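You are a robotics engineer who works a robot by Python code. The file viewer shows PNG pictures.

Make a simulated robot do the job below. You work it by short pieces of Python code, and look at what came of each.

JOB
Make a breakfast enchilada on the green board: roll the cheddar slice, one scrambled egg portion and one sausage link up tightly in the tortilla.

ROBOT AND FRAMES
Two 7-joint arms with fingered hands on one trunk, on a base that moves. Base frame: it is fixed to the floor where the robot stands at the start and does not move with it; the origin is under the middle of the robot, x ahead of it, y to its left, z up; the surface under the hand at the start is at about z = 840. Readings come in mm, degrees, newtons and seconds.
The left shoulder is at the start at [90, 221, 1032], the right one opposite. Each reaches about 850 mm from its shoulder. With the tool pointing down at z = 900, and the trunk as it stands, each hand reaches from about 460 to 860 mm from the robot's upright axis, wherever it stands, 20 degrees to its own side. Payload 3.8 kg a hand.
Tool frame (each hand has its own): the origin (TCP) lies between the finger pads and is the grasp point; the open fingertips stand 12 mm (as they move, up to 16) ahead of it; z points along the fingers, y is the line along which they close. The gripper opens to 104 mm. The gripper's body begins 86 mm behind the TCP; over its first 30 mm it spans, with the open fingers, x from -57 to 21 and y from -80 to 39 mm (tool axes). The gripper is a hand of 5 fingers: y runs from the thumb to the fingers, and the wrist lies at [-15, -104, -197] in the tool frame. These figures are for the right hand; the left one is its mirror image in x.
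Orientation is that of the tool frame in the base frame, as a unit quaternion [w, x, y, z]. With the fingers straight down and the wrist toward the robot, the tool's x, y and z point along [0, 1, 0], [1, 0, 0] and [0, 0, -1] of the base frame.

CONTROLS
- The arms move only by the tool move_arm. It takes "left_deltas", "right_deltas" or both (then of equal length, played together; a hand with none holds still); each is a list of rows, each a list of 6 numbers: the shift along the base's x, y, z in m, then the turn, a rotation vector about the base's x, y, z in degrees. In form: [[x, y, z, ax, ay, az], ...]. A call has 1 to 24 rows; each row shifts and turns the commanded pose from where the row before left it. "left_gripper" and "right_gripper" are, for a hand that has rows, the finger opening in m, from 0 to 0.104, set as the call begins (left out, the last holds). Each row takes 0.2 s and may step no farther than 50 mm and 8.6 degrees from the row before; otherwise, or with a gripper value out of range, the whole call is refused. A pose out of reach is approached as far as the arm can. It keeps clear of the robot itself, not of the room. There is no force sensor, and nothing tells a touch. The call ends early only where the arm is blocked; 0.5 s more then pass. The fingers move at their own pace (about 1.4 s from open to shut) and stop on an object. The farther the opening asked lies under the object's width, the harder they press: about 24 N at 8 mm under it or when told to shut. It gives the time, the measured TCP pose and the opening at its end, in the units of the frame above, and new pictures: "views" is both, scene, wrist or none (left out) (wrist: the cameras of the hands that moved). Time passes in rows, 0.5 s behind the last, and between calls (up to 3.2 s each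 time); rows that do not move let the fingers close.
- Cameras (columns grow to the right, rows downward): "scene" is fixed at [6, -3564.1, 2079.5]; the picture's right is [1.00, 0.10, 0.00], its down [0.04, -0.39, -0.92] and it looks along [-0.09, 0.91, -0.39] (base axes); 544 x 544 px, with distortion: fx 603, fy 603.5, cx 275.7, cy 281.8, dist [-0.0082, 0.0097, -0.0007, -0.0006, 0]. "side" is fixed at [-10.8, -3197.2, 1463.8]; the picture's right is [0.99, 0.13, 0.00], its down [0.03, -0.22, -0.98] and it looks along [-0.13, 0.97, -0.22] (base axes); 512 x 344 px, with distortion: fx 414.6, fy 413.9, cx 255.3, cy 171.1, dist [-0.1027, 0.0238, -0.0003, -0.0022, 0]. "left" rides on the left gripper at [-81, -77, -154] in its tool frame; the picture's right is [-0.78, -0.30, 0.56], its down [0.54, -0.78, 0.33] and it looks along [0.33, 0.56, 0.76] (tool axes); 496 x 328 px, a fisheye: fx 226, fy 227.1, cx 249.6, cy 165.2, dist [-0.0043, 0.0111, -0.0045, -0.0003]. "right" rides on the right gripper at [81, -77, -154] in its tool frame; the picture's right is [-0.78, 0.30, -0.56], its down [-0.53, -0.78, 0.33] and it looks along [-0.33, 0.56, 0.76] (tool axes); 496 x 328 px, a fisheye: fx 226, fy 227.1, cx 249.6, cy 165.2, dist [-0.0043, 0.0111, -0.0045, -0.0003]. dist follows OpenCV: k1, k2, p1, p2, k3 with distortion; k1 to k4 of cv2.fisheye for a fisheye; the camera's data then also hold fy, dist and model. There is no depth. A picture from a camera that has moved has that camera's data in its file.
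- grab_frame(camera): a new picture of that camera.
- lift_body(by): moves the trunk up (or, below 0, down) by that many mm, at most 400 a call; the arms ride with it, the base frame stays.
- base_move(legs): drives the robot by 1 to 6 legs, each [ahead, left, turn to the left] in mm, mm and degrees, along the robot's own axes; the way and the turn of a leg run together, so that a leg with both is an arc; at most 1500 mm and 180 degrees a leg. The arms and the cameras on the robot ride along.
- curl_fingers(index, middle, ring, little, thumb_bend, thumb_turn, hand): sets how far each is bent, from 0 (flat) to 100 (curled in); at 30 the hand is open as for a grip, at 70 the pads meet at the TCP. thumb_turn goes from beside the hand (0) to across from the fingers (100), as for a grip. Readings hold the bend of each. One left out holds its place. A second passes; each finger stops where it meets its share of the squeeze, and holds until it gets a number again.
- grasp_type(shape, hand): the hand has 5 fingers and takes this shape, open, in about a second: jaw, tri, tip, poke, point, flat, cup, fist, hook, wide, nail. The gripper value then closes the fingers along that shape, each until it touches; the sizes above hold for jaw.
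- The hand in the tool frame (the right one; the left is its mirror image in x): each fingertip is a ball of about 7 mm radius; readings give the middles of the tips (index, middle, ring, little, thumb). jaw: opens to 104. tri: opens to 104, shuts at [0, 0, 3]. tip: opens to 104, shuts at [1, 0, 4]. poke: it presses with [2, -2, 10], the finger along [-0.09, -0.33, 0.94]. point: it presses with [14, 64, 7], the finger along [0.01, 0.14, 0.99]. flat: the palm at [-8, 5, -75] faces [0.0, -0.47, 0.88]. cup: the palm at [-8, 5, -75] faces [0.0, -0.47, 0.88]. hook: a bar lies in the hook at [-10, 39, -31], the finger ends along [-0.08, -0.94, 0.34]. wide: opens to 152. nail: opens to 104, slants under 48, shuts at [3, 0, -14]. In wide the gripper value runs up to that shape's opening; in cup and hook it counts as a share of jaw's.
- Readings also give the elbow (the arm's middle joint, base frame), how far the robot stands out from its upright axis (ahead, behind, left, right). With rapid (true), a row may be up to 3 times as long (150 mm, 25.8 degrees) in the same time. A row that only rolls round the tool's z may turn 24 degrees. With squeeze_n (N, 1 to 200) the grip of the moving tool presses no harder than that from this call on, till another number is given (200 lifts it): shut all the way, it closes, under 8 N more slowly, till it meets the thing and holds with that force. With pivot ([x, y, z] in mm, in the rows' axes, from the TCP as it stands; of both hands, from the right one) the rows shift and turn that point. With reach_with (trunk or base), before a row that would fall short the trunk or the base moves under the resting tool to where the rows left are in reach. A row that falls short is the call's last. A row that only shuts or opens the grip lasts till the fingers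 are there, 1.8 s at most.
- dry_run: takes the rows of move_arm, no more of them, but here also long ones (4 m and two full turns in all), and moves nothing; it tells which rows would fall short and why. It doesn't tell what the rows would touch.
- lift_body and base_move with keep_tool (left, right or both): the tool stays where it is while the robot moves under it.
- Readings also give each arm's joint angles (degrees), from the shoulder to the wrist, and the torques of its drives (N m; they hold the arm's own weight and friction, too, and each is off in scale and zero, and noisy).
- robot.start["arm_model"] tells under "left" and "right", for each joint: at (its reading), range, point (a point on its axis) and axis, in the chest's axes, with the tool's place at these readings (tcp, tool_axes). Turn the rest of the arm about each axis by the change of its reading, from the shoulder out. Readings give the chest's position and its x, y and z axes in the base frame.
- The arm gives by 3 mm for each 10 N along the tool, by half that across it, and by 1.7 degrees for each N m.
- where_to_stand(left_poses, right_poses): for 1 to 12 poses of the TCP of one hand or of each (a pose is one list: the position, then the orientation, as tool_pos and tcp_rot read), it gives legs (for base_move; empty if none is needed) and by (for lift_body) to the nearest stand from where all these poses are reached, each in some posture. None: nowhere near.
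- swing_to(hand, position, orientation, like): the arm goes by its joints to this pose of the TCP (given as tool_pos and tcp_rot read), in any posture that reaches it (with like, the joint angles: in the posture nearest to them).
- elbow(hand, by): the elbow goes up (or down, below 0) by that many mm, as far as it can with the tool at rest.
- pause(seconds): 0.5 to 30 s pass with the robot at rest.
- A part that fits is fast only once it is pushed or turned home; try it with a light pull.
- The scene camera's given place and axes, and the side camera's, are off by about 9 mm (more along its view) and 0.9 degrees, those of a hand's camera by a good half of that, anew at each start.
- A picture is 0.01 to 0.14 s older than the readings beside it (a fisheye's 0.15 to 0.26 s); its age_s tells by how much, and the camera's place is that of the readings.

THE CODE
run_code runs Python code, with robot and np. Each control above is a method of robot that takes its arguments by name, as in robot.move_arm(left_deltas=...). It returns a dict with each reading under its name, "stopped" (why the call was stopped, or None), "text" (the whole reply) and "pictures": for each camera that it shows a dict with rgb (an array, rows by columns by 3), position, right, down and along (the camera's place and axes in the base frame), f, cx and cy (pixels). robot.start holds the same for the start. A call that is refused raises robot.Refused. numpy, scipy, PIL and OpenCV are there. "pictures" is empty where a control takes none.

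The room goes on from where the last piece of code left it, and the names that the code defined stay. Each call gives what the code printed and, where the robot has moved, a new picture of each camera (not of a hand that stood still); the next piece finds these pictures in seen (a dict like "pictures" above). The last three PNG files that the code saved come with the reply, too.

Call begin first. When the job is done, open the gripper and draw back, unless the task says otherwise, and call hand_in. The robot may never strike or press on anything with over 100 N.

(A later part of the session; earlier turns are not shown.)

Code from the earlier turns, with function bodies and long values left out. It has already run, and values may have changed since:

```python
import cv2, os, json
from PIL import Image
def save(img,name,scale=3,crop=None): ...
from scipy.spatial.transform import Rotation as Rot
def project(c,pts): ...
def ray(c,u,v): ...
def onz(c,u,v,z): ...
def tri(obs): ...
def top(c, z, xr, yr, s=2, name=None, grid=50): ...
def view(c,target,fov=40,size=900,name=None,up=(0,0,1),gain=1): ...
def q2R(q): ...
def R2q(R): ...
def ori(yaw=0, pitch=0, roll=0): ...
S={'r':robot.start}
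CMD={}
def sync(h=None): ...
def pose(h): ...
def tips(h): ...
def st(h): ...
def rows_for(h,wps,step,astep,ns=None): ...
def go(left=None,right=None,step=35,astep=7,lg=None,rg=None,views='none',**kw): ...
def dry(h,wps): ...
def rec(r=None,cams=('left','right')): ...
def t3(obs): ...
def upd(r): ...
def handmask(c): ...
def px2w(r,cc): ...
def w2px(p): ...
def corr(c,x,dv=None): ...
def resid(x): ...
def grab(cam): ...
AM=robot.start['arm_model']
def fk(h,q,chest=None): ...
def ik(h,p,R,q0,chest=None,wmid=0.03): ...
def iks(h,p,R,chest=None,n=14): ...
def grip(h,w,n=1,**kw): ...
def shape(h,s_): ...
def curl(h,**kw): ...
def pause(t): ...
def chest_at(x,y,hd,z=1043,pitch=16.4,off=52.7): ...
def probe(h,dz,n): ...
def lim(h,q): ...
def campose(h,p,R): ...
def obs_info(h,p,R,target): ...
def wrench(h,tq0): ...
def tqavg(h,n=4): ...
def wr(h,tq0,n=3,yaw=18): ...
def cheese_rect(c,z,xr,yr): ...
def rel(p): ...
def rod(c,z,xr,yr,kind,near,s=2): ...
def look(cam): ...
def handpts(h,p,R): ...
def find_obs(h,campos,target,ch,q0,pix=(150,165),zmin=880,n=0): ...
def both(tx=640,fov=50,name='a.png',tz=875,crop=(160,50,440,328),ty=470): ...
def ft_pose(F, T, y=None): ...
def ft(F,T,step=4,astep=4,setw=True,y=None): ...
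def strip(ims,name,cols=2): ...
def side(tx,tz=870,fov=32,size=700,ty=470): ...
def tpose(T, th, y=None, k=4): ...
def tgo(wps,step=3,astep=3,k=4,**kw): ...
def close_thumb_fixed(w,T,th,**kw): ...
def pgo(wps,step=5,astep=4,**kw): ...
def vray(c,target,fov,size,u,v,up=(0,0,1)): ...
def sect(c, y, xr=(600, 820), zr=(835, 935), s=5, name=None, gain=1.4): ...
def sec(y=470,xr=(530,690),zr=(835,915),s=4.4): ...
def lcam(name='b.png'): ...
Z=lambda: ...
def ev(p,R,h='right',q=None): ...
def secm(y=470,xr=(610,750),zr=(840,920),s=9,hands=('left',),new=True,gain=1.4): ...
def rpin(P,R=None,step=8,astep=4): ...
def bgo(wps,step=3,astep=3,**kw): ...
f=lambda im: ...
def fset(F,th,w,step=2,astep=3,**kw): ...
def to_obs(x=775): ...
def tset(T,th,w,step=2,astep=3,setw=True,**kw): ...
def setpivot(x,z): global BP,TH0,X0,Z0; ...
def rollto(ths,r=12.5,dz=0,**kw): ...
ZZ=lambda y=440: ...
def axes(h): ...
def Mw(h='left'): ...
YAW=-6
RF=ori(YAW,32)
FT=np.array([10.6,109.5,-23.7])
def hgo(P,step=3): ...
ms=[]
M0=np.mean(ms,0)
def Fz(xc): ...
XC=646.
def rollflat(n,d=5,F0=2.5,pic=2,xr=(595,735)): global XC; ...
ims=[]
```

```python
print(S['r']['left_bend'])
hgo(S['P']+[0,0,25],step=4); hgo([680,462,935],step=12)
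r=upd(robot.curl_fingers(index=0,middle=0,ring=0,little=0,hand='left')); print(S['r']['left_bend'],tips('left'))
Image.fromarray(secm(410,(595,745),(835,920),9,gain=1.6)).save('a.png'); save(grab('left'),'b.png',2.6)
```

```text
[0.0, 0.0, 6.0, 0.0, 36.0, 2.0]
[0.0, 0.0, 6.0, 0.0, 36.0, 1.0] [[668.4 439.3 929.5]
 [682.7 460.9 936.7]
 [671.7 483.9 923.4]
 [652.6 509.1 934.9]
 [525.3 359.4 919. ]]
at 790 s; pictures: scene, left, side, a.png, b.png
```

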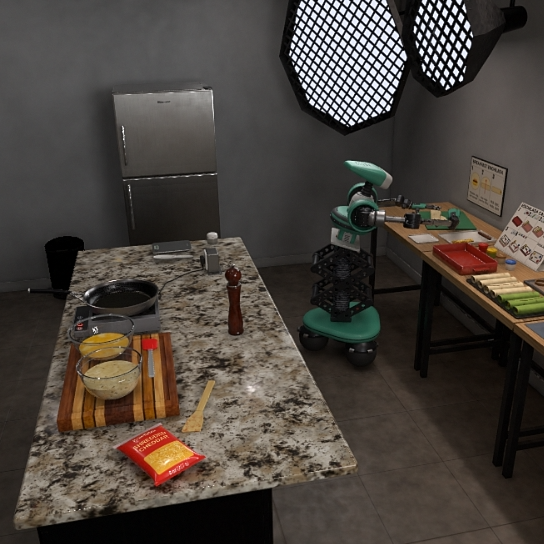

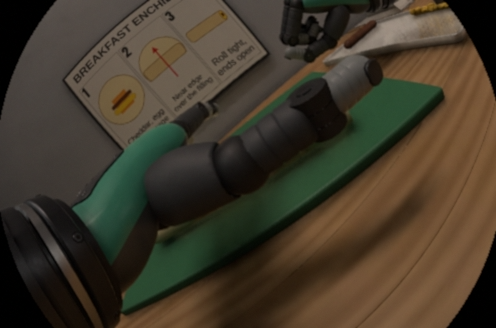

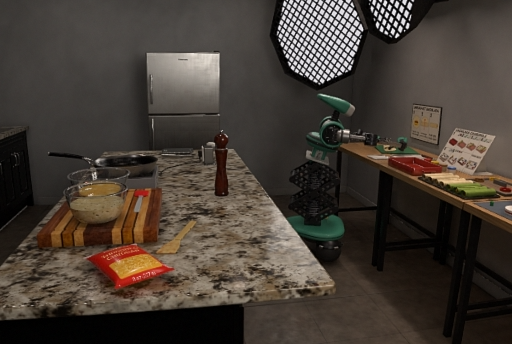

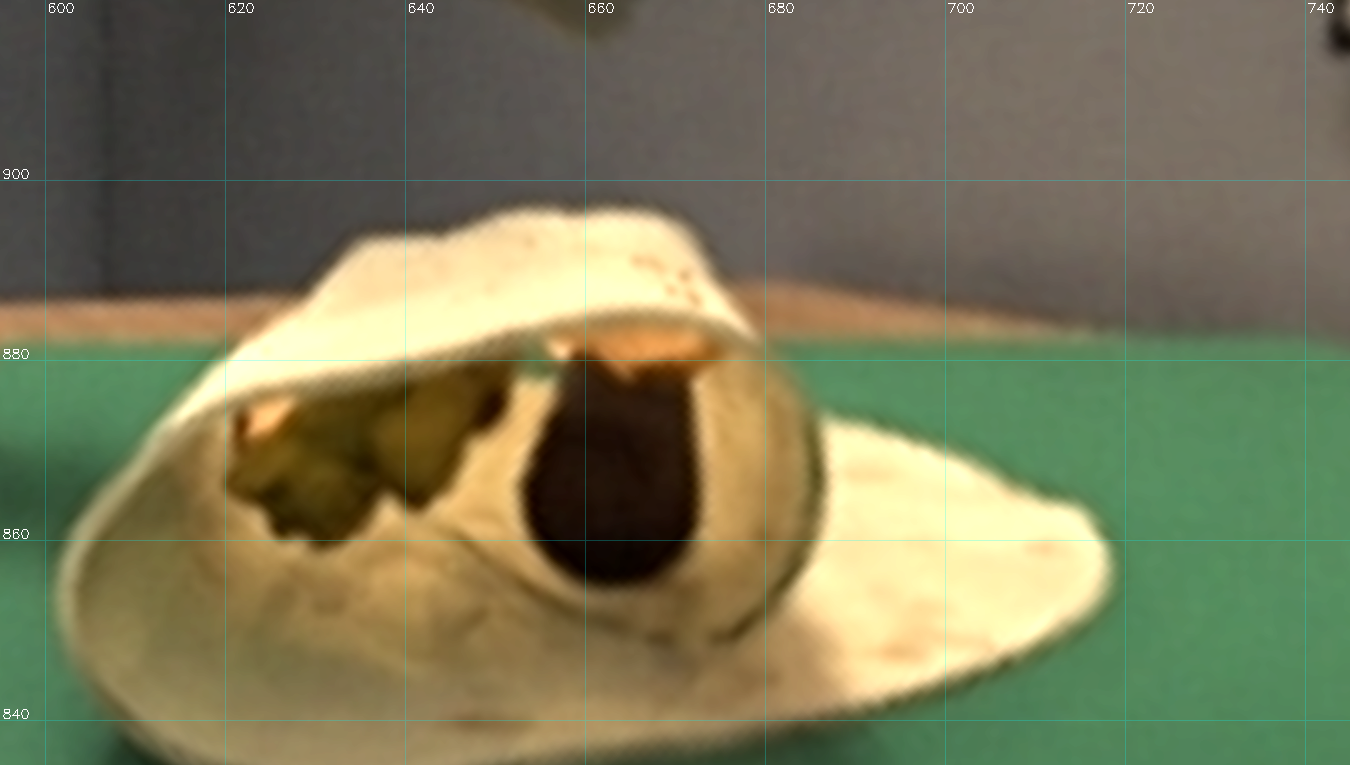

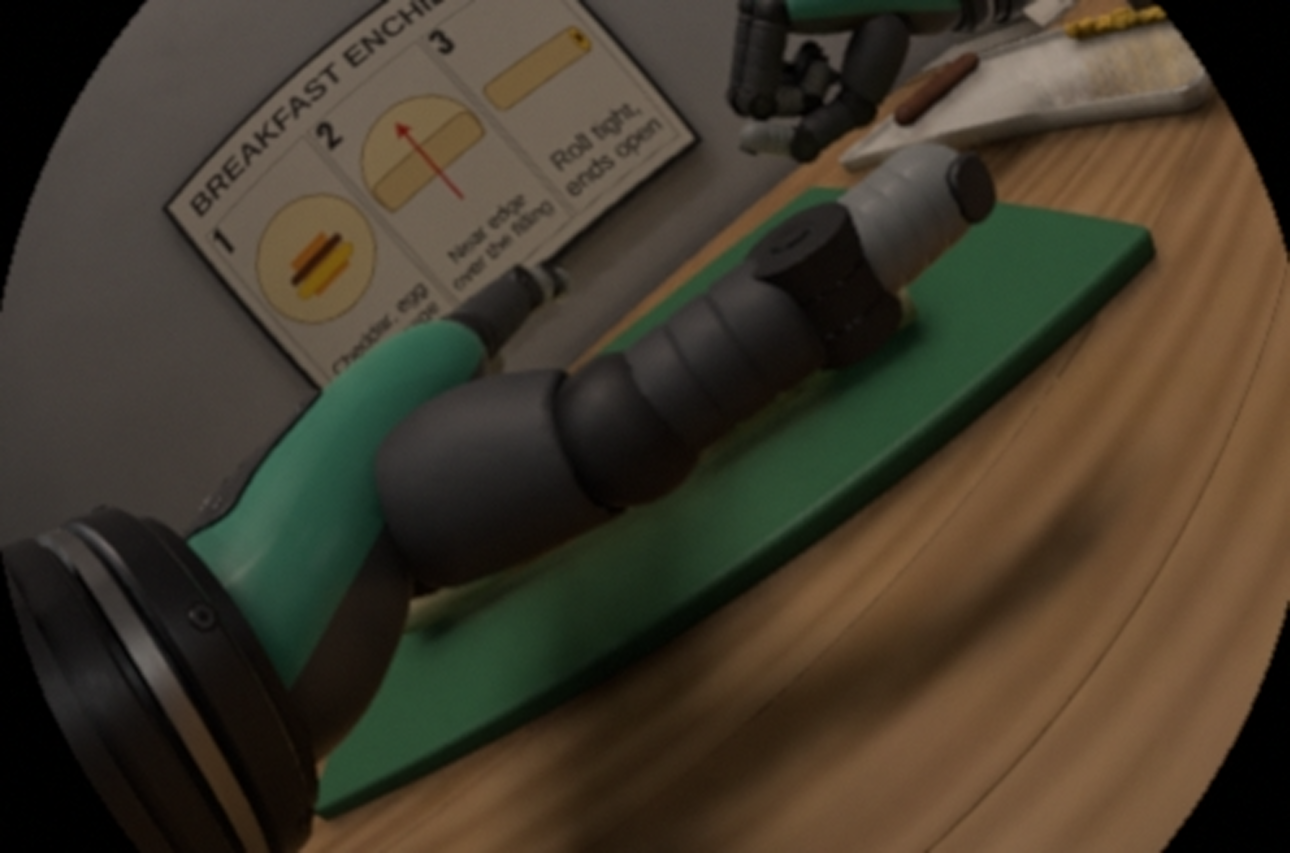

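```python
YAW=-6; Y0=459
go(left=(np.array([620,462,925.]),ori(YAW,15)),step=15,astep=5)
shape('left','jaw'); grip('left',82); st('left'); print(S['r']['left_fingertips'])
r=upd(robot.base_move(legs=[[72,0,0]],keep_tool='both')); print(r['stopped'],S['r']['robot x, y, heading'],S['r']['right_elbow'])
go(left=(np.array([655,462,925.]),ori(YAW,-4)),step=15,astep=5); print(tips('left'))
cl=look('left'); top(cl,856,(580,780),(330,620),4,'b.png',grid=20); print(cl['position'])
Image.fromarray(secm(410,(595,745),(835,920),9,gain=1.6)).save('a.png')
```

```text
left pos [622.1 462.2 925.9] err [2.1 0.2 0.9] rerr [ 0.   0.2 -0.4] w 81.7 bend [39.0, 38.0, 38.0, 40.0, 39.0, 98.0]
[[-5.9, 48.1, 4.0], [11.7, 48.6, 4.3], [27.9, 49.0, -0.4], [41.4, 48.1, -14.1], [0.2, -48.0, 2.6]]
None [132.6, 123.3, -0.3] [508.2, -140.4, 998.7]
[[703.5 449.  920.2]
 [705.3 466.  920. ]
 [708.6 482.4 924.3]
 [710.2 495.9 938. ]
 [607.9 465.6 928.7]]
[ 583.   384.4 1085.3]
at 797 s; pictures: scene, left, side, b.png, a.png
```

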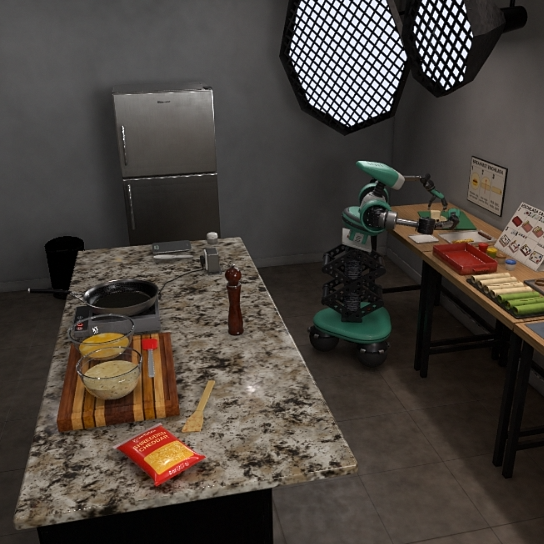

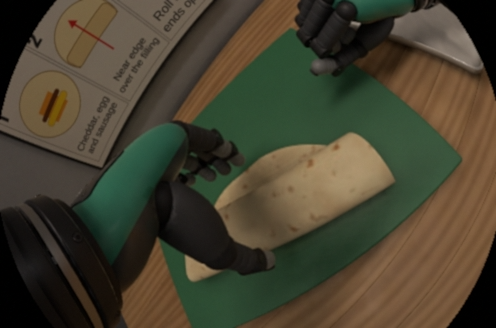

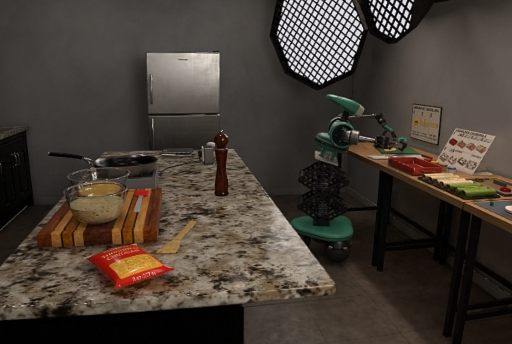

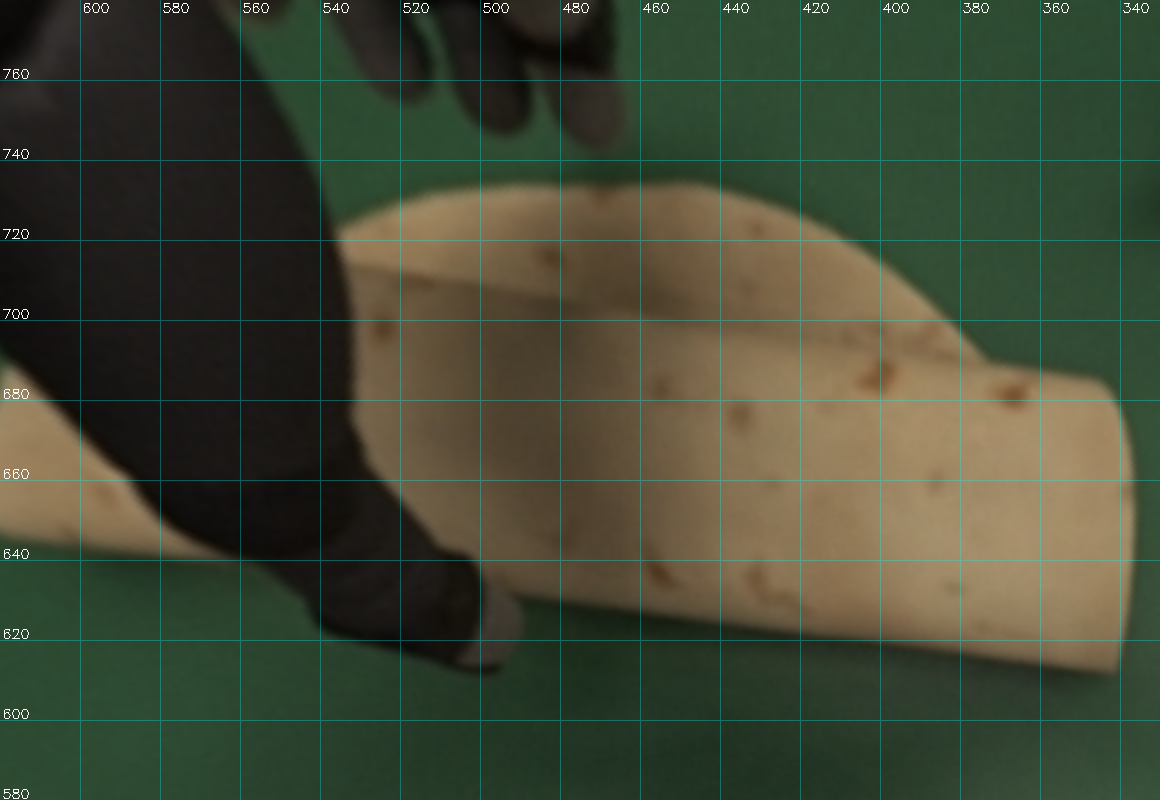

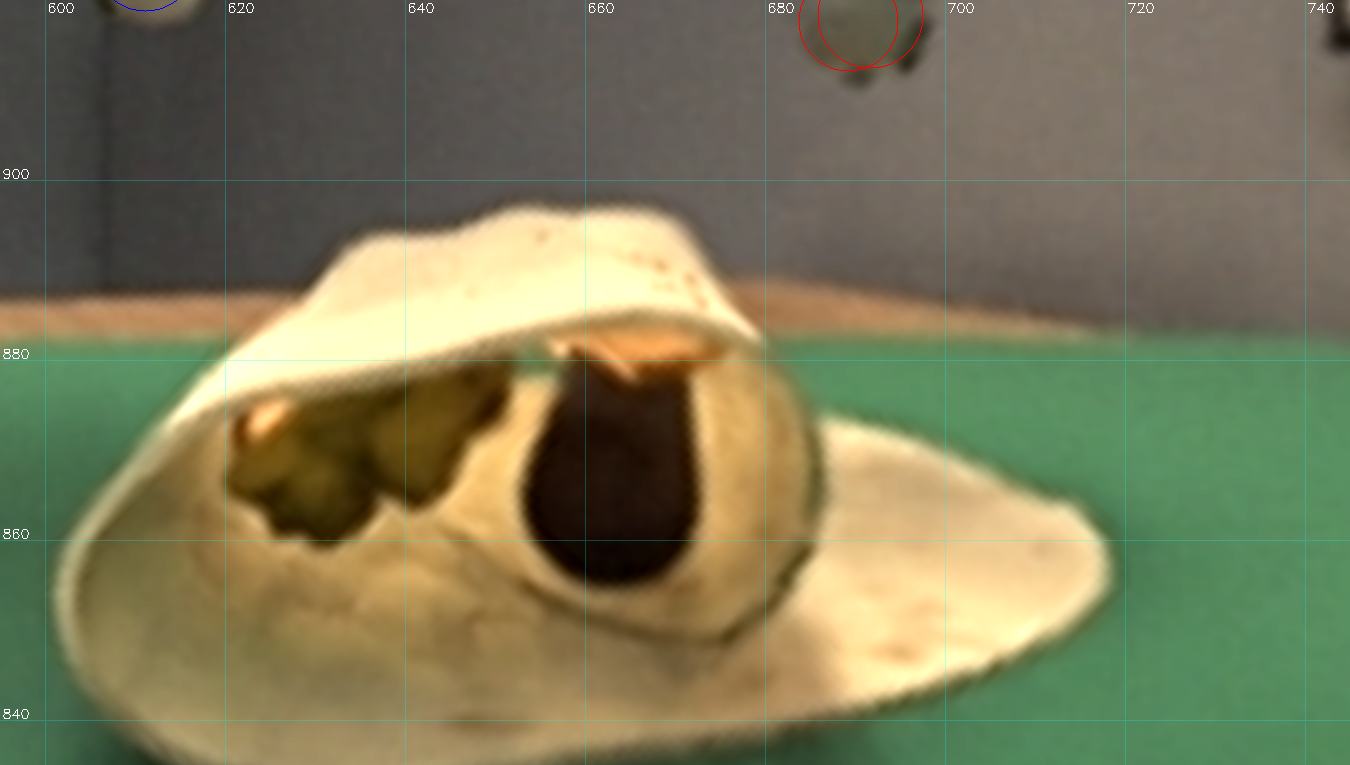

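```python
YAW=-8; Y0=454
def jgo(F,th=-3,step=2,y=None):
    # middle fingertip to (x,z), y = YM
    f=np.array(S['r']['left_fingertips'][1]); R=ori(YAW,th); go(left=(np.array([F[0],YM if y is None else y,F[1]])-R.apply(f),R),step=step,astep=3)
    t=tips('left'); print('I',t[0],'M',t[1],'R',t[2],'T',t[4][[0,2]],'err',np.round(pose('left')[0]-CMD['left'][0],1),'M',np.round(Mw(),2).tolist())
YM=465
ims=[]; ZZ=lambda y=410: ims.append(secm(y,(595,735),(835,915),5,gain=1.6))
jgo((707,880),step=8); jgo((706,862),step=4); ZZ()
jgo((700,861.5)); ZZ()
jgo((695,861.5)); ZZ()
jgo((692,861.5)); ZZ()
strip(ims,'a.png'); cl=look('left'); top(cl,856,(580,780),(330,620),4,'b.png',grid=20)
```

```text
I [705.8 445.5 881.8] M [708.1 462.4 881.6] R [711.7 478.8 885.9] T [610.6 888.5] err [ 1.1 -2.5  1.9] M [0.02, -0.87, -0.03]
I [704.3 446.5 864.4] M [706.6 463.4 864.2] R [710.2 479.8 868.5] T [609.1 871.1] err [ 0.6 -1.5  2.5] M [0.01, -0.9, -0.0]
I [699.6 445.5 864.2] M [701.9 462.4 864. ] R [705.5 478.8 868.4] T [604.4 870.7] err [ 1.9 -2.5  2.7] M [0.05, -0.76, -0.01]
I [693.7 446.5 863.4] M [696.  463.4 863.2] R [699.6 479.8 867.6] T [598.5 869.9] err [ 1.  -1.5  1.9] M [0.09, -0.73, -0.01]
I [692.  445.6 863.9] M [694.3 462.5 863.7] R [697.9 478.9 868.1] T [596.8 870.4] err [ 2.3 -2.4  2.4] M [-0.01, -0.76, -0.1]
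at 805 s; pictures: scene, left, side, a.png, b.png
```

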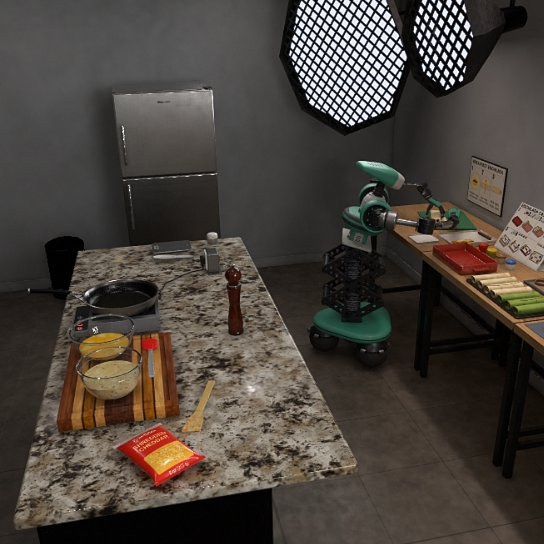

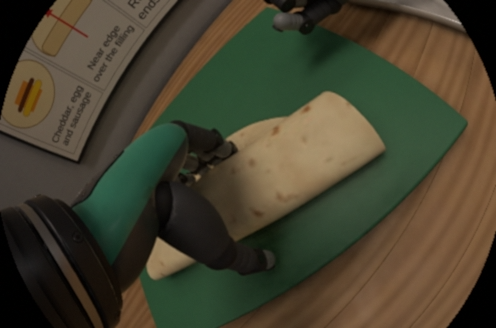

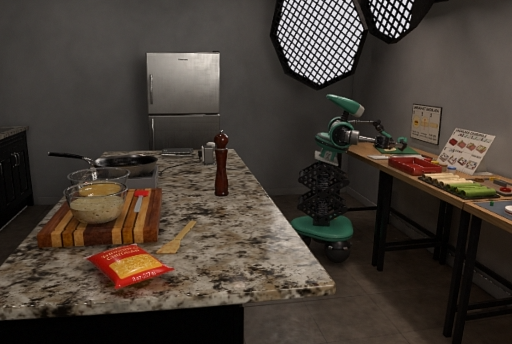

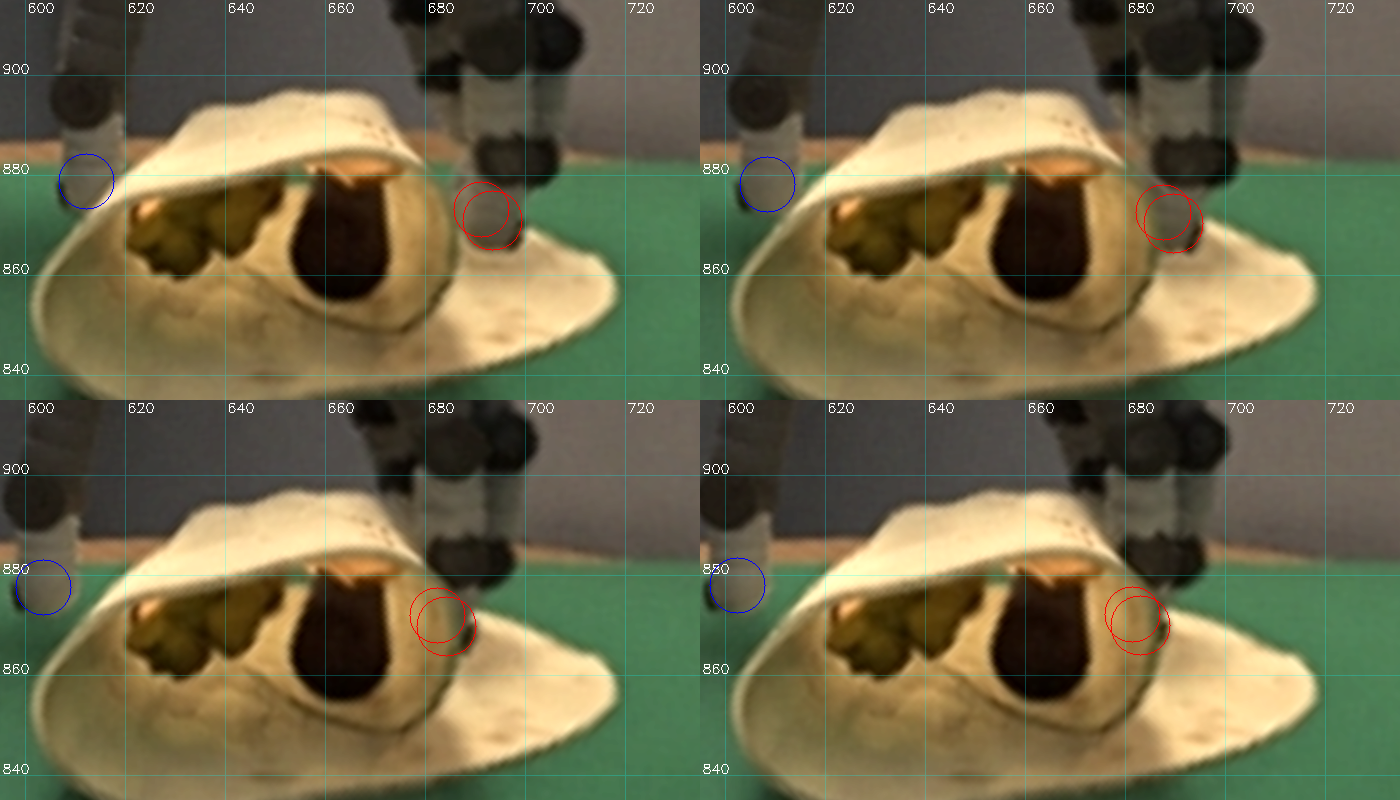

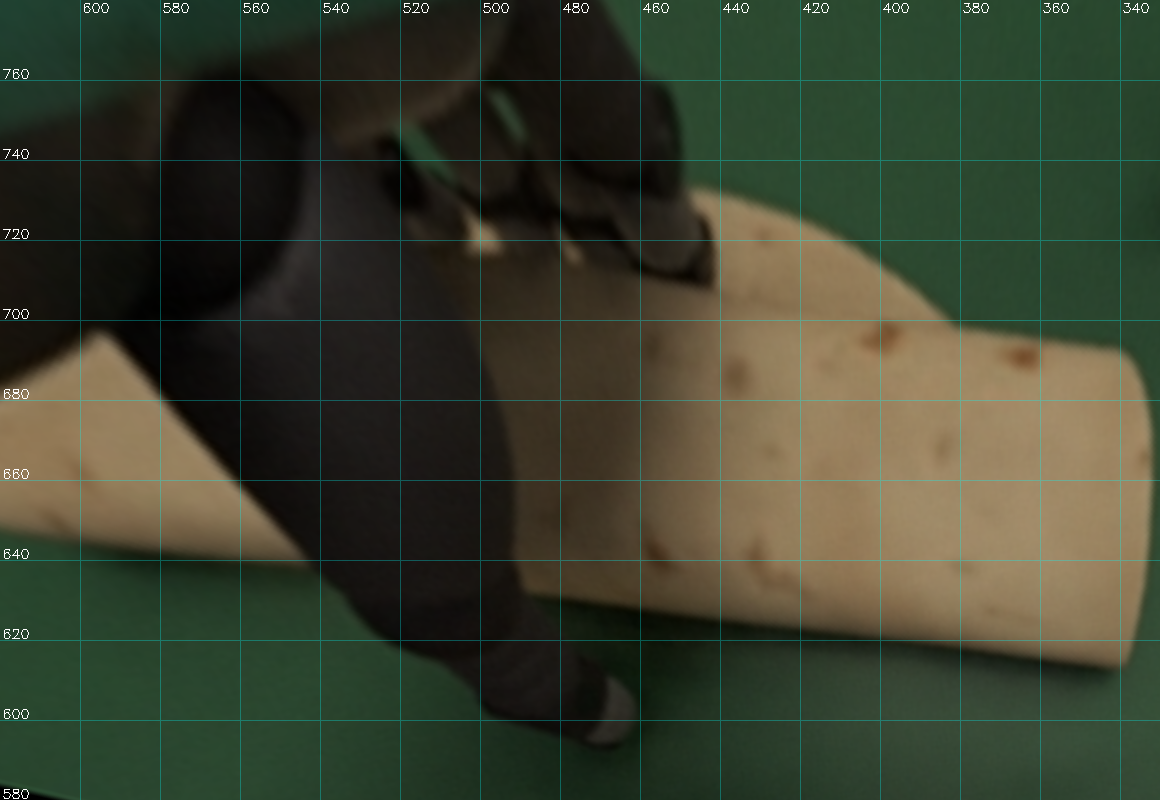

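```python
for yaw in (78,82,86):
    R=ori(yaw,42,-4); ev(np.array([724,460,860.])-R.apply([2.4,6.3,4.2]),R)
go(right=(np.array([765,335,920.]),ori(80,46,-10)),step=14,astep=4)
shape('right','poke')
RP=ori(80,42,-4)
rpin([735,400,900],step=14); rpin([730,450,885],step=8); print(S['r']['right_joint angles']); st('left')
Image.fromarray(secm(450,(600,780),(835,960),7,hands=('left','right'))).save('a.png'); save(grab('left'),'b.png',2.6)
```

```text
[725. 452. 859.] e0.0 [ 94. -10. -89.  48. -29.  19. 101.] cam [608. 313. 916.] low [856. 891. 904. 853. 892. 876. 886. 882. 881.] elb [496. -18. 974.] wr [691. 245. 937.]
[725. 452. 859.] e0.0 [ 93. -13. -86.  41. -29.  28.  97.] cam [619. 305. 916.] low [856. 891. 904. 853. 892. 876. 886. 882. 881.] elb [491.  -4. 971.] wr [706. 243. 937.]
[726. 452. 859.] e0.0 [ 93. -18. -84.  31. -26.  37.  92.] cam [630. 298. 916.] low [856. 891. 904. 853. 892. 876. 886. 882. 881.] elb [484.  17. 975.] wr [721. 243. 937.]
Rtip [735.7 393.2 897. ] err [ 0.6 -2.1 -2. ] tq [18.44, 0.48, 6.58, -1.57, 0.46, 0.1, -0.04] elb [512.4, -67.3, 1055.6]
Rtip [730.4 447.9 882.6] err [ 0.4 -2.1 -2.4] tq [17.58, -0.12, 6.05, -0.26, 0.55, -0.02, -0.05] elb [501.2, -14.7, 1026.5]
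[106.2, -11.7, -106.5, 45.8, 10.5, 23.0, 82.5]
left pos [645.6 458.2 870.9] err [ 2.4 -2.4  2.8] rerr [-0.3  0.2 -0.1] w 81.8 bend [38.0, 38.0, 38.0, 40.0, 39.0, 98.0]
at 812 s; pictures: scene, right, side, a.png, b.png
```

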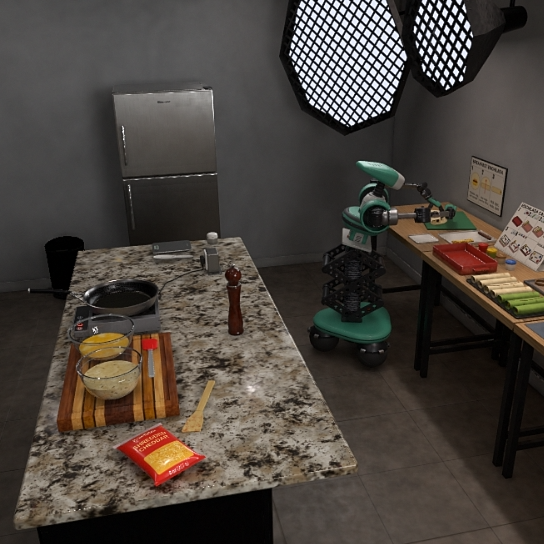

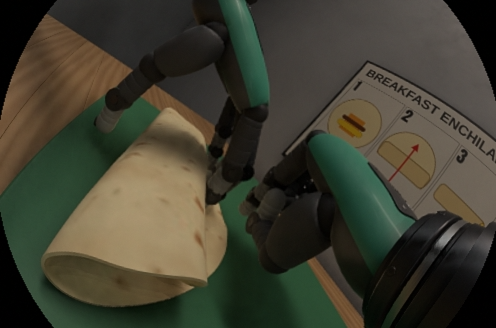

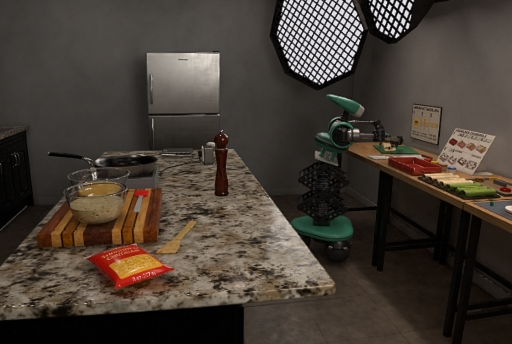

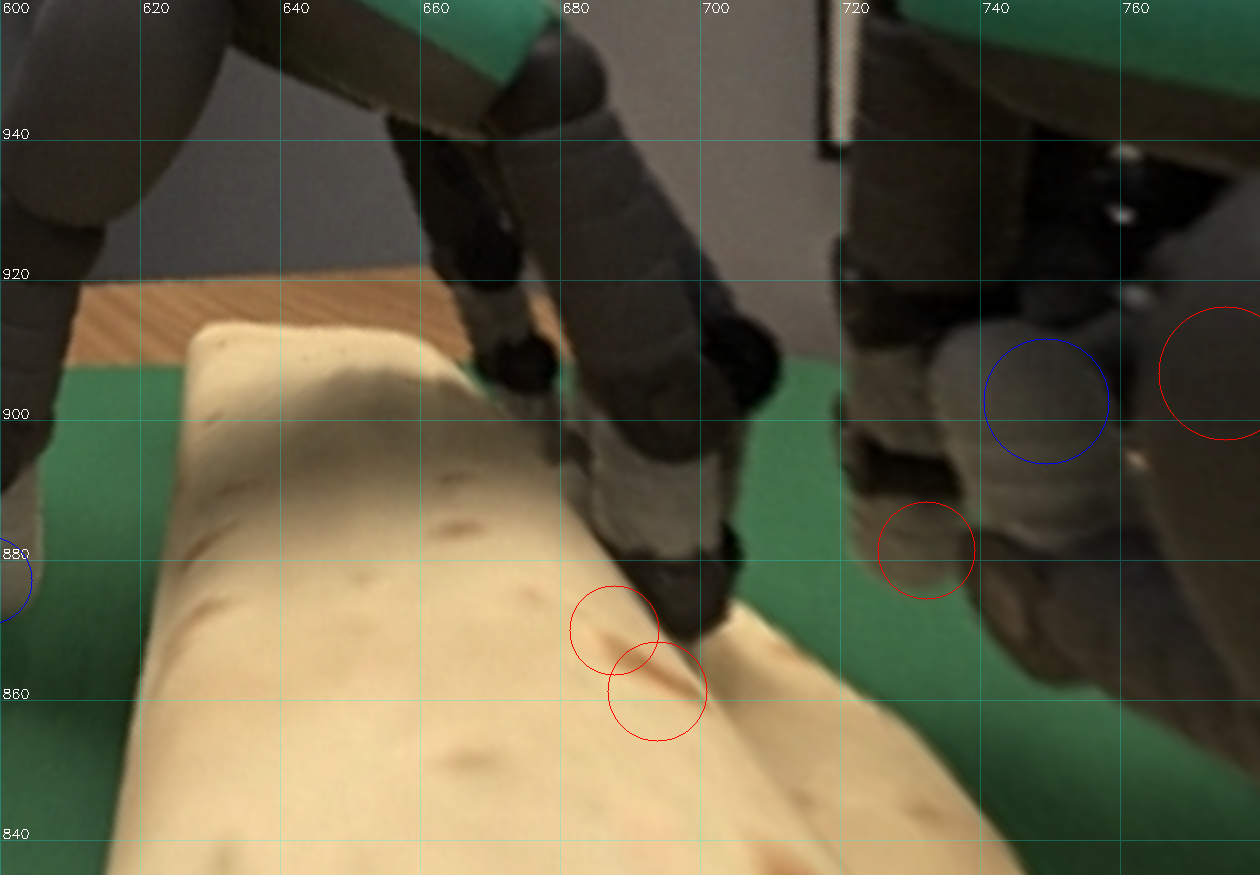

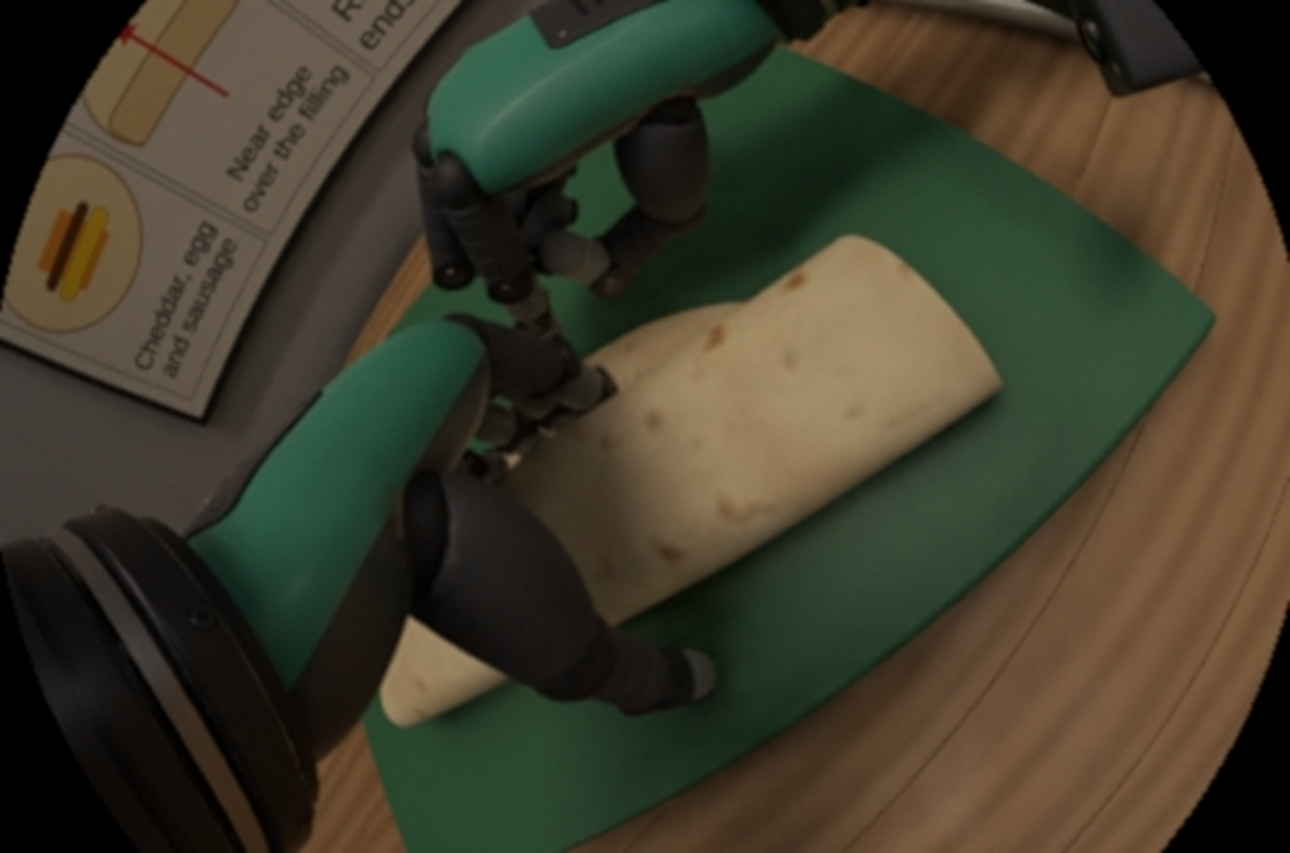

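```python
rpin([723,459,868],step=4); rpin([722.5,460,862],step=2); rpin([722.5,460,859.5],step=2); rpin([722.5,460,858],step=2)
ims=[]
def ZZ():
    a=secm(410,(590,730),(825,915),4.6,gain=1.6); b=cv2.resize(np.clip(grab('left')['rgb'][70:290,130:420]*1.4,0,255).astype(np.uint8),(546,a.shape[0]),interpolation=cv2.INTER_CUBIC); ims.append(np.hstack([a,b]))
ZZ()
jgo((687,860.5),step=1.5,y=465.5); ZZ()
jgo((682,860.5),step=1.5,y=466); ZZ()
strip(ims,'a.png',1); print(tips('right')[0], S['r']['right_joint torques'])
```

```text
Rtip [724.1 457.7 864.6] err [ 1.1 -1.3 -3.4] tq [17.1, -1.27, 5.39, 1.07, 0.57, -0.19, -0.01] elb [495.7, -5.8, 999.6]
Rtip [722.8 456.7 859.9] err [ 0.3 -3.3 -2.1] tq [16.48, -2.88, 4.73, 0.32, 0.48, 0.16, 0.05] elb [499.0, -6.6, 999.1]
Rtip [722.9 456.5 859.6] err [ 0.4 -3.5  0.1] tq [14.55, -1.27, 4.23, 1.09, 0.14, -0.19, -0.1] elb [495.6, -5.7, 995.3]
Rtip [722.9 456.4 859.4] err [ 0.4 -3.6  1.4] tq [14.05, -1.39, 3.32, 0.73, -0.11, -0.13, -0.14] elb [495.6, -5.7, 995.3]
I [685.4 446.3 863.9] M [687.7 463.2 863.7] R [691.3 479.6 868. ] T [590.2 870.2] err [ 0.7 -2.2  3.3] M [0.01, -0.59, -0.07]
I [682.4 445.9 861.9] M [683.8 462.5 861.9] R [688.3 479.2 866. ] T [587.2 868.2] err [ 1.8 -2.9  1.8] M [0.08, -0.6, -0.03]
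[722.9 459.7 860.5] [14.15, -1.09, 2.65, 0.97, -0.2, -0.05, -0.13]
at 821 s; pictures: scene, right, left, side, a.png
```

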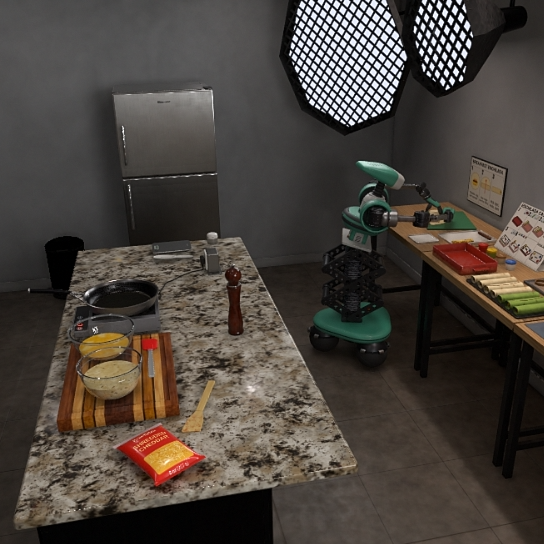

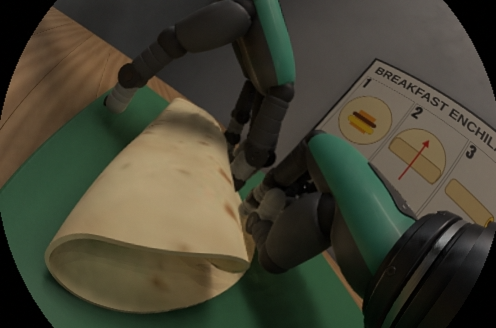

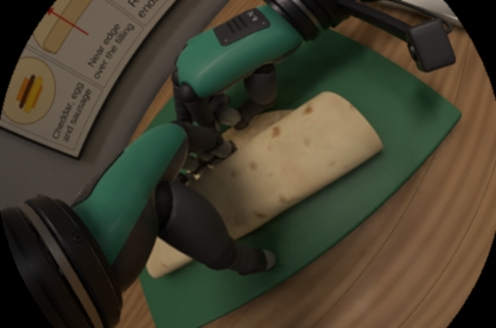

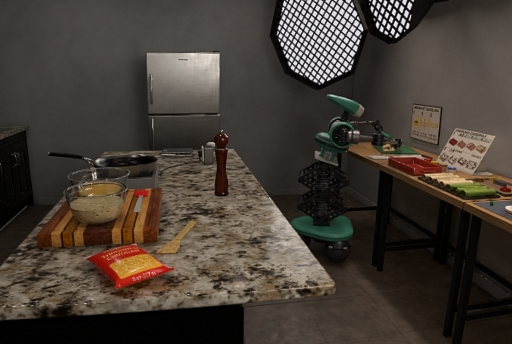

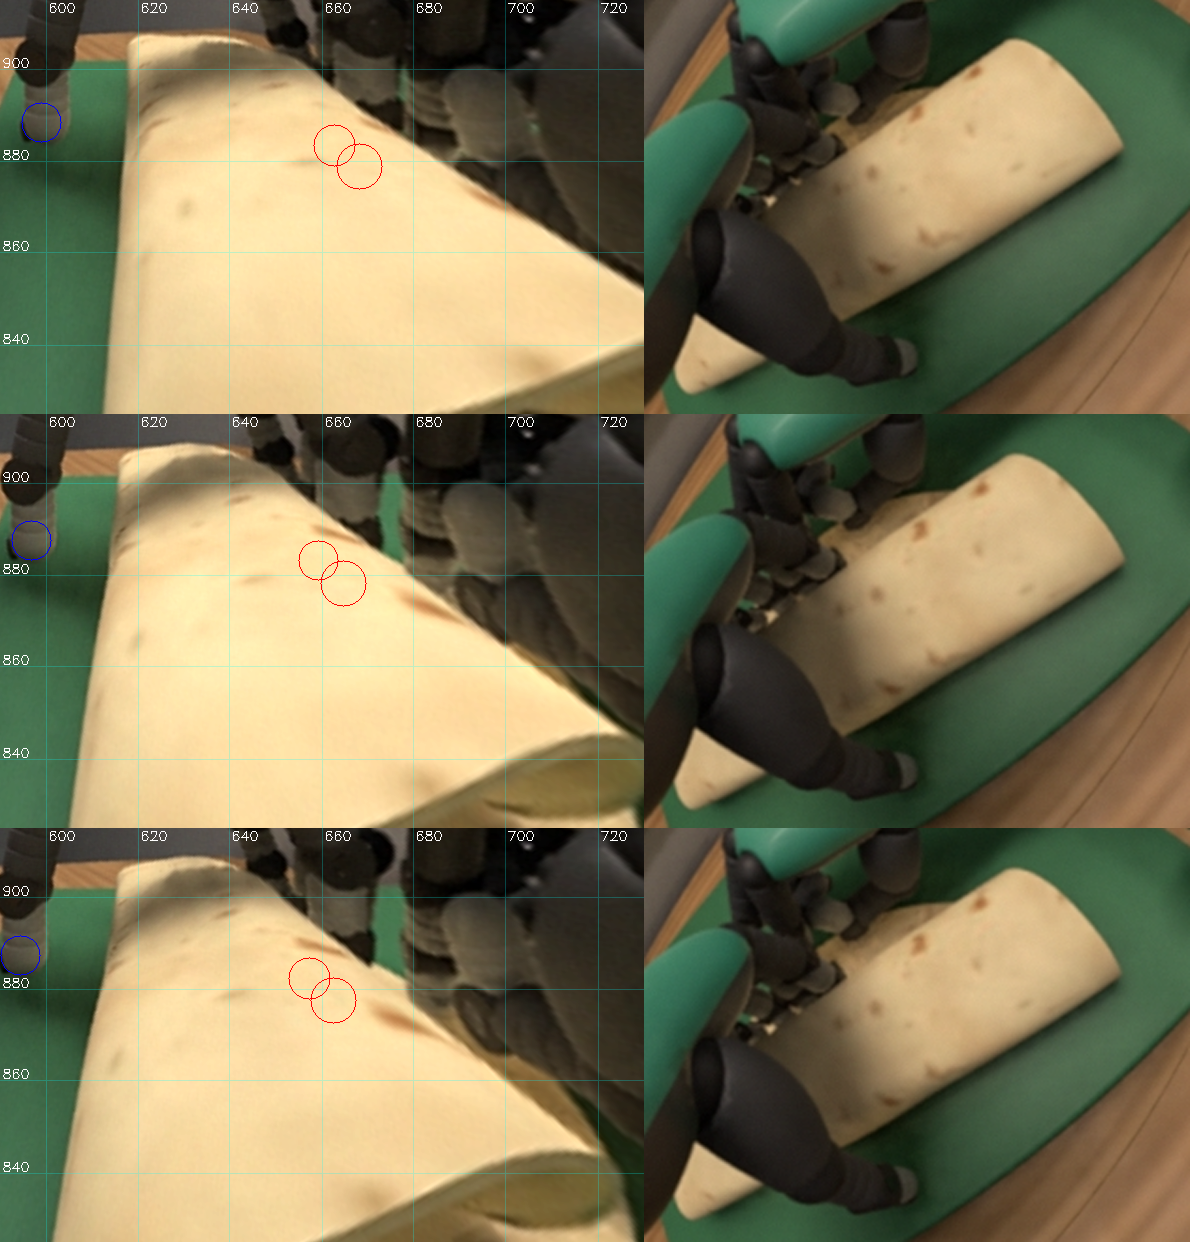

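```python
cl=look('left'); top(cl,856,(580,780),(330,620),4,'b.png',grid=20); print(cl['position']); save(np.clip(grab('right')['rgb']*1.4,0,255).astype(np.uint8),'a.png',4,(20,90,320,328))
```

```text
[ 557.4  387.9 1027. ]
at 822 s; pictures: scene, side, b.png, a.png
```

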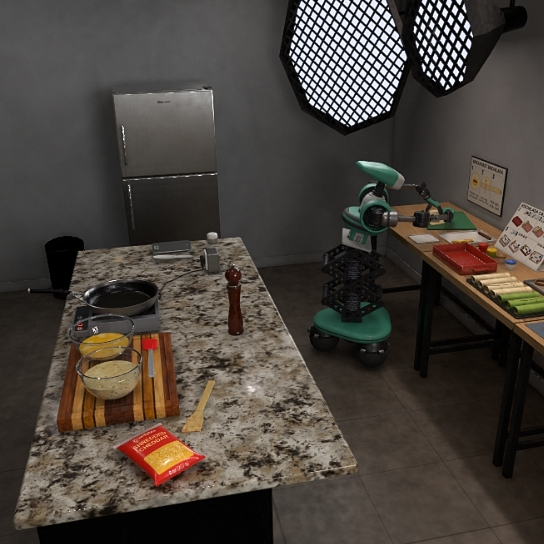

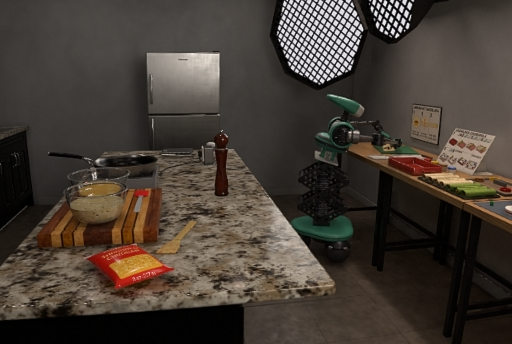

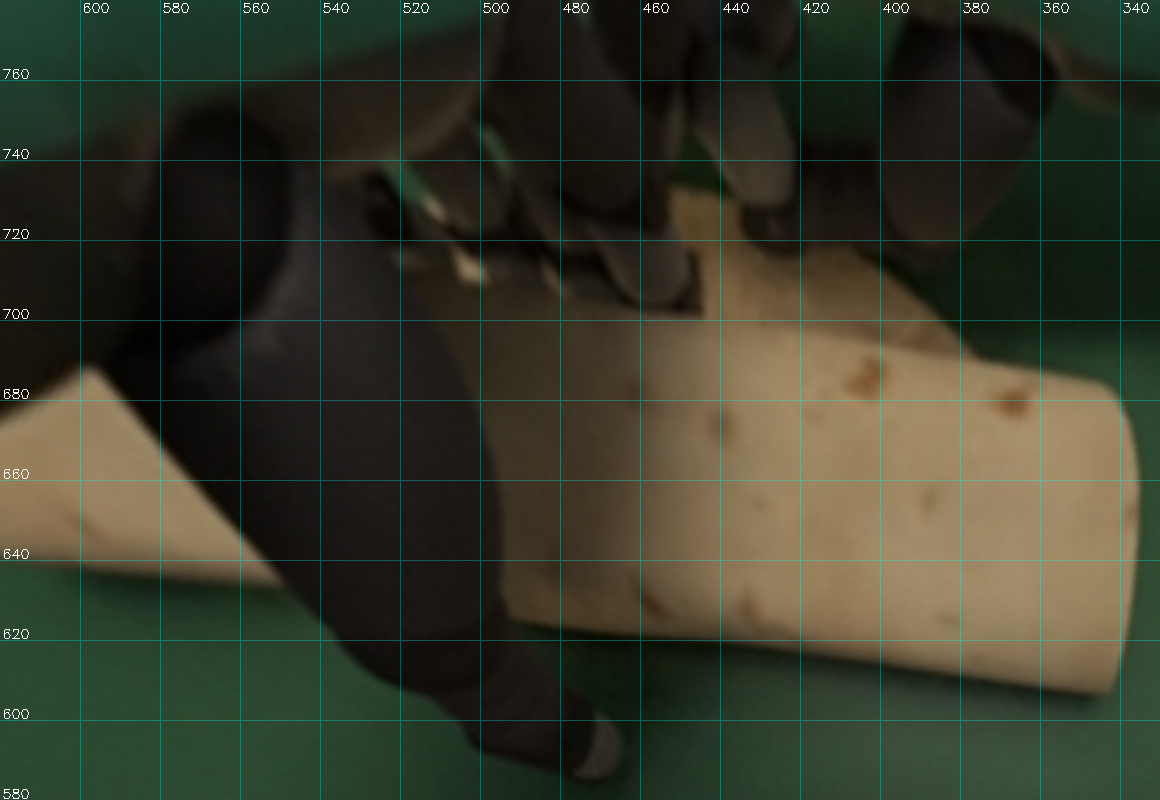

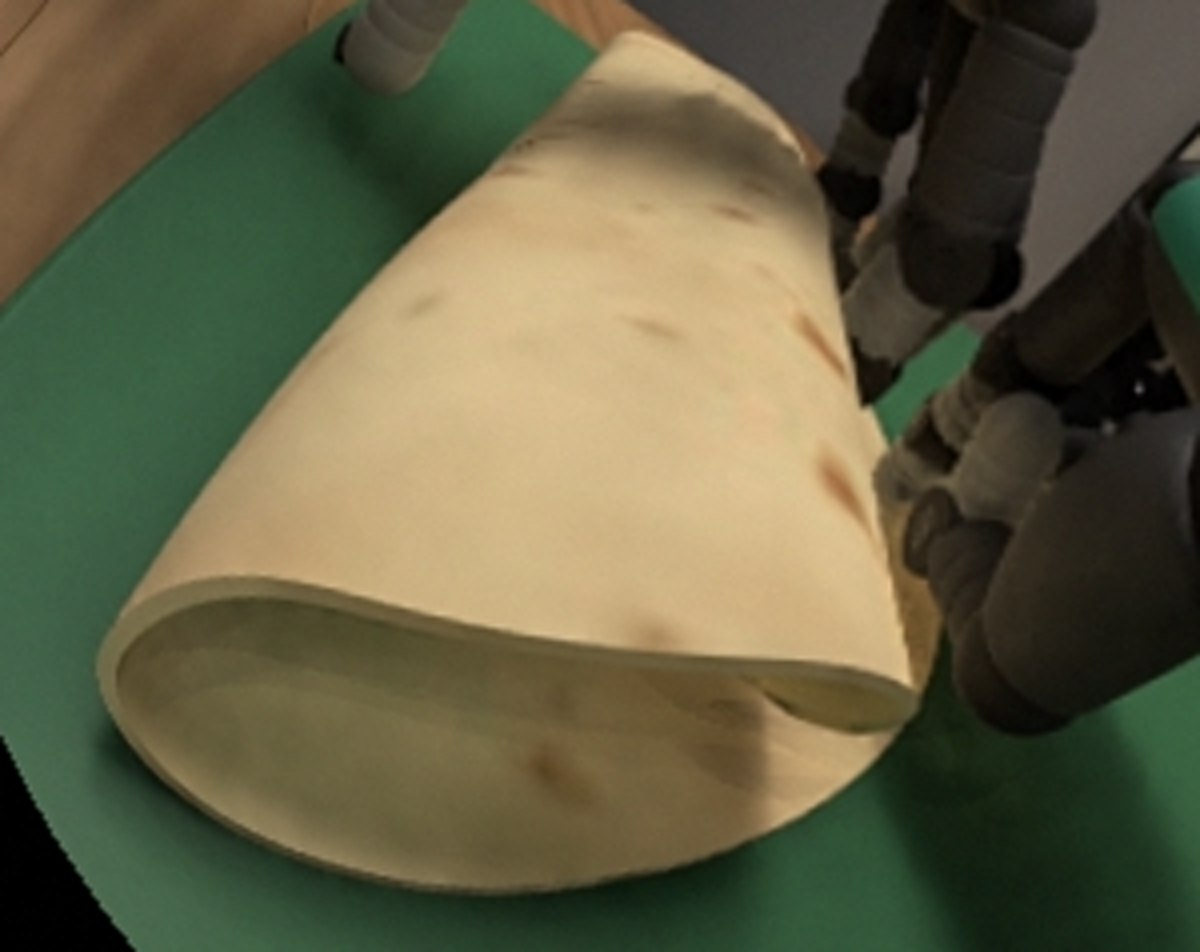

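```python
ims=[]
def ZZ():
    pause(0.5); a=cv2.resize(np.clip(grab('right')['rgb'][80:328,20:300]*1.4,0,255).astype(np.uint8),None,fx=2,fy=2,interpolation=cv2.INTER_CUBIC)
    b=top(grab('left'),865,(590,755),(330,560),3,grid=20); ims.append(np.hstack([a,cv2.resize(b,(b.shape[1],a.shape[0]))]))
for x,y in ((677,466.7),(672,467.4)):
    jgo((x,860.5),step=1.5,y=y); ZZ(); print('   R',tips('right')[0], S['r']['right_joint torques'][4:])
strip(ims,'a.png',1)
```

```text
I [677.7 447.7 861.5] M [681.3 464.  861.5] R [683.6 481.  865.6] T [582.5 868. ] err [ 2.1 -2.3  1.2] M [0.01, -0.59, -0.08]
   R [722.8 459.7 860.4] [-0.14, -0.13, 0.02]
I [672.2 449.  863.2] M [674.1 465.6 863.3] R [677.5 482.3 866.9] T [576.4 869.3] err [ 2.1 -1.7  3. ] M [-0.04, -0.55, -0.19]
   R [722.5 458.2 860.3] [-0.3, -0.09, -0.13]
at 826 s; pictures: scene, left, side, a.png
```

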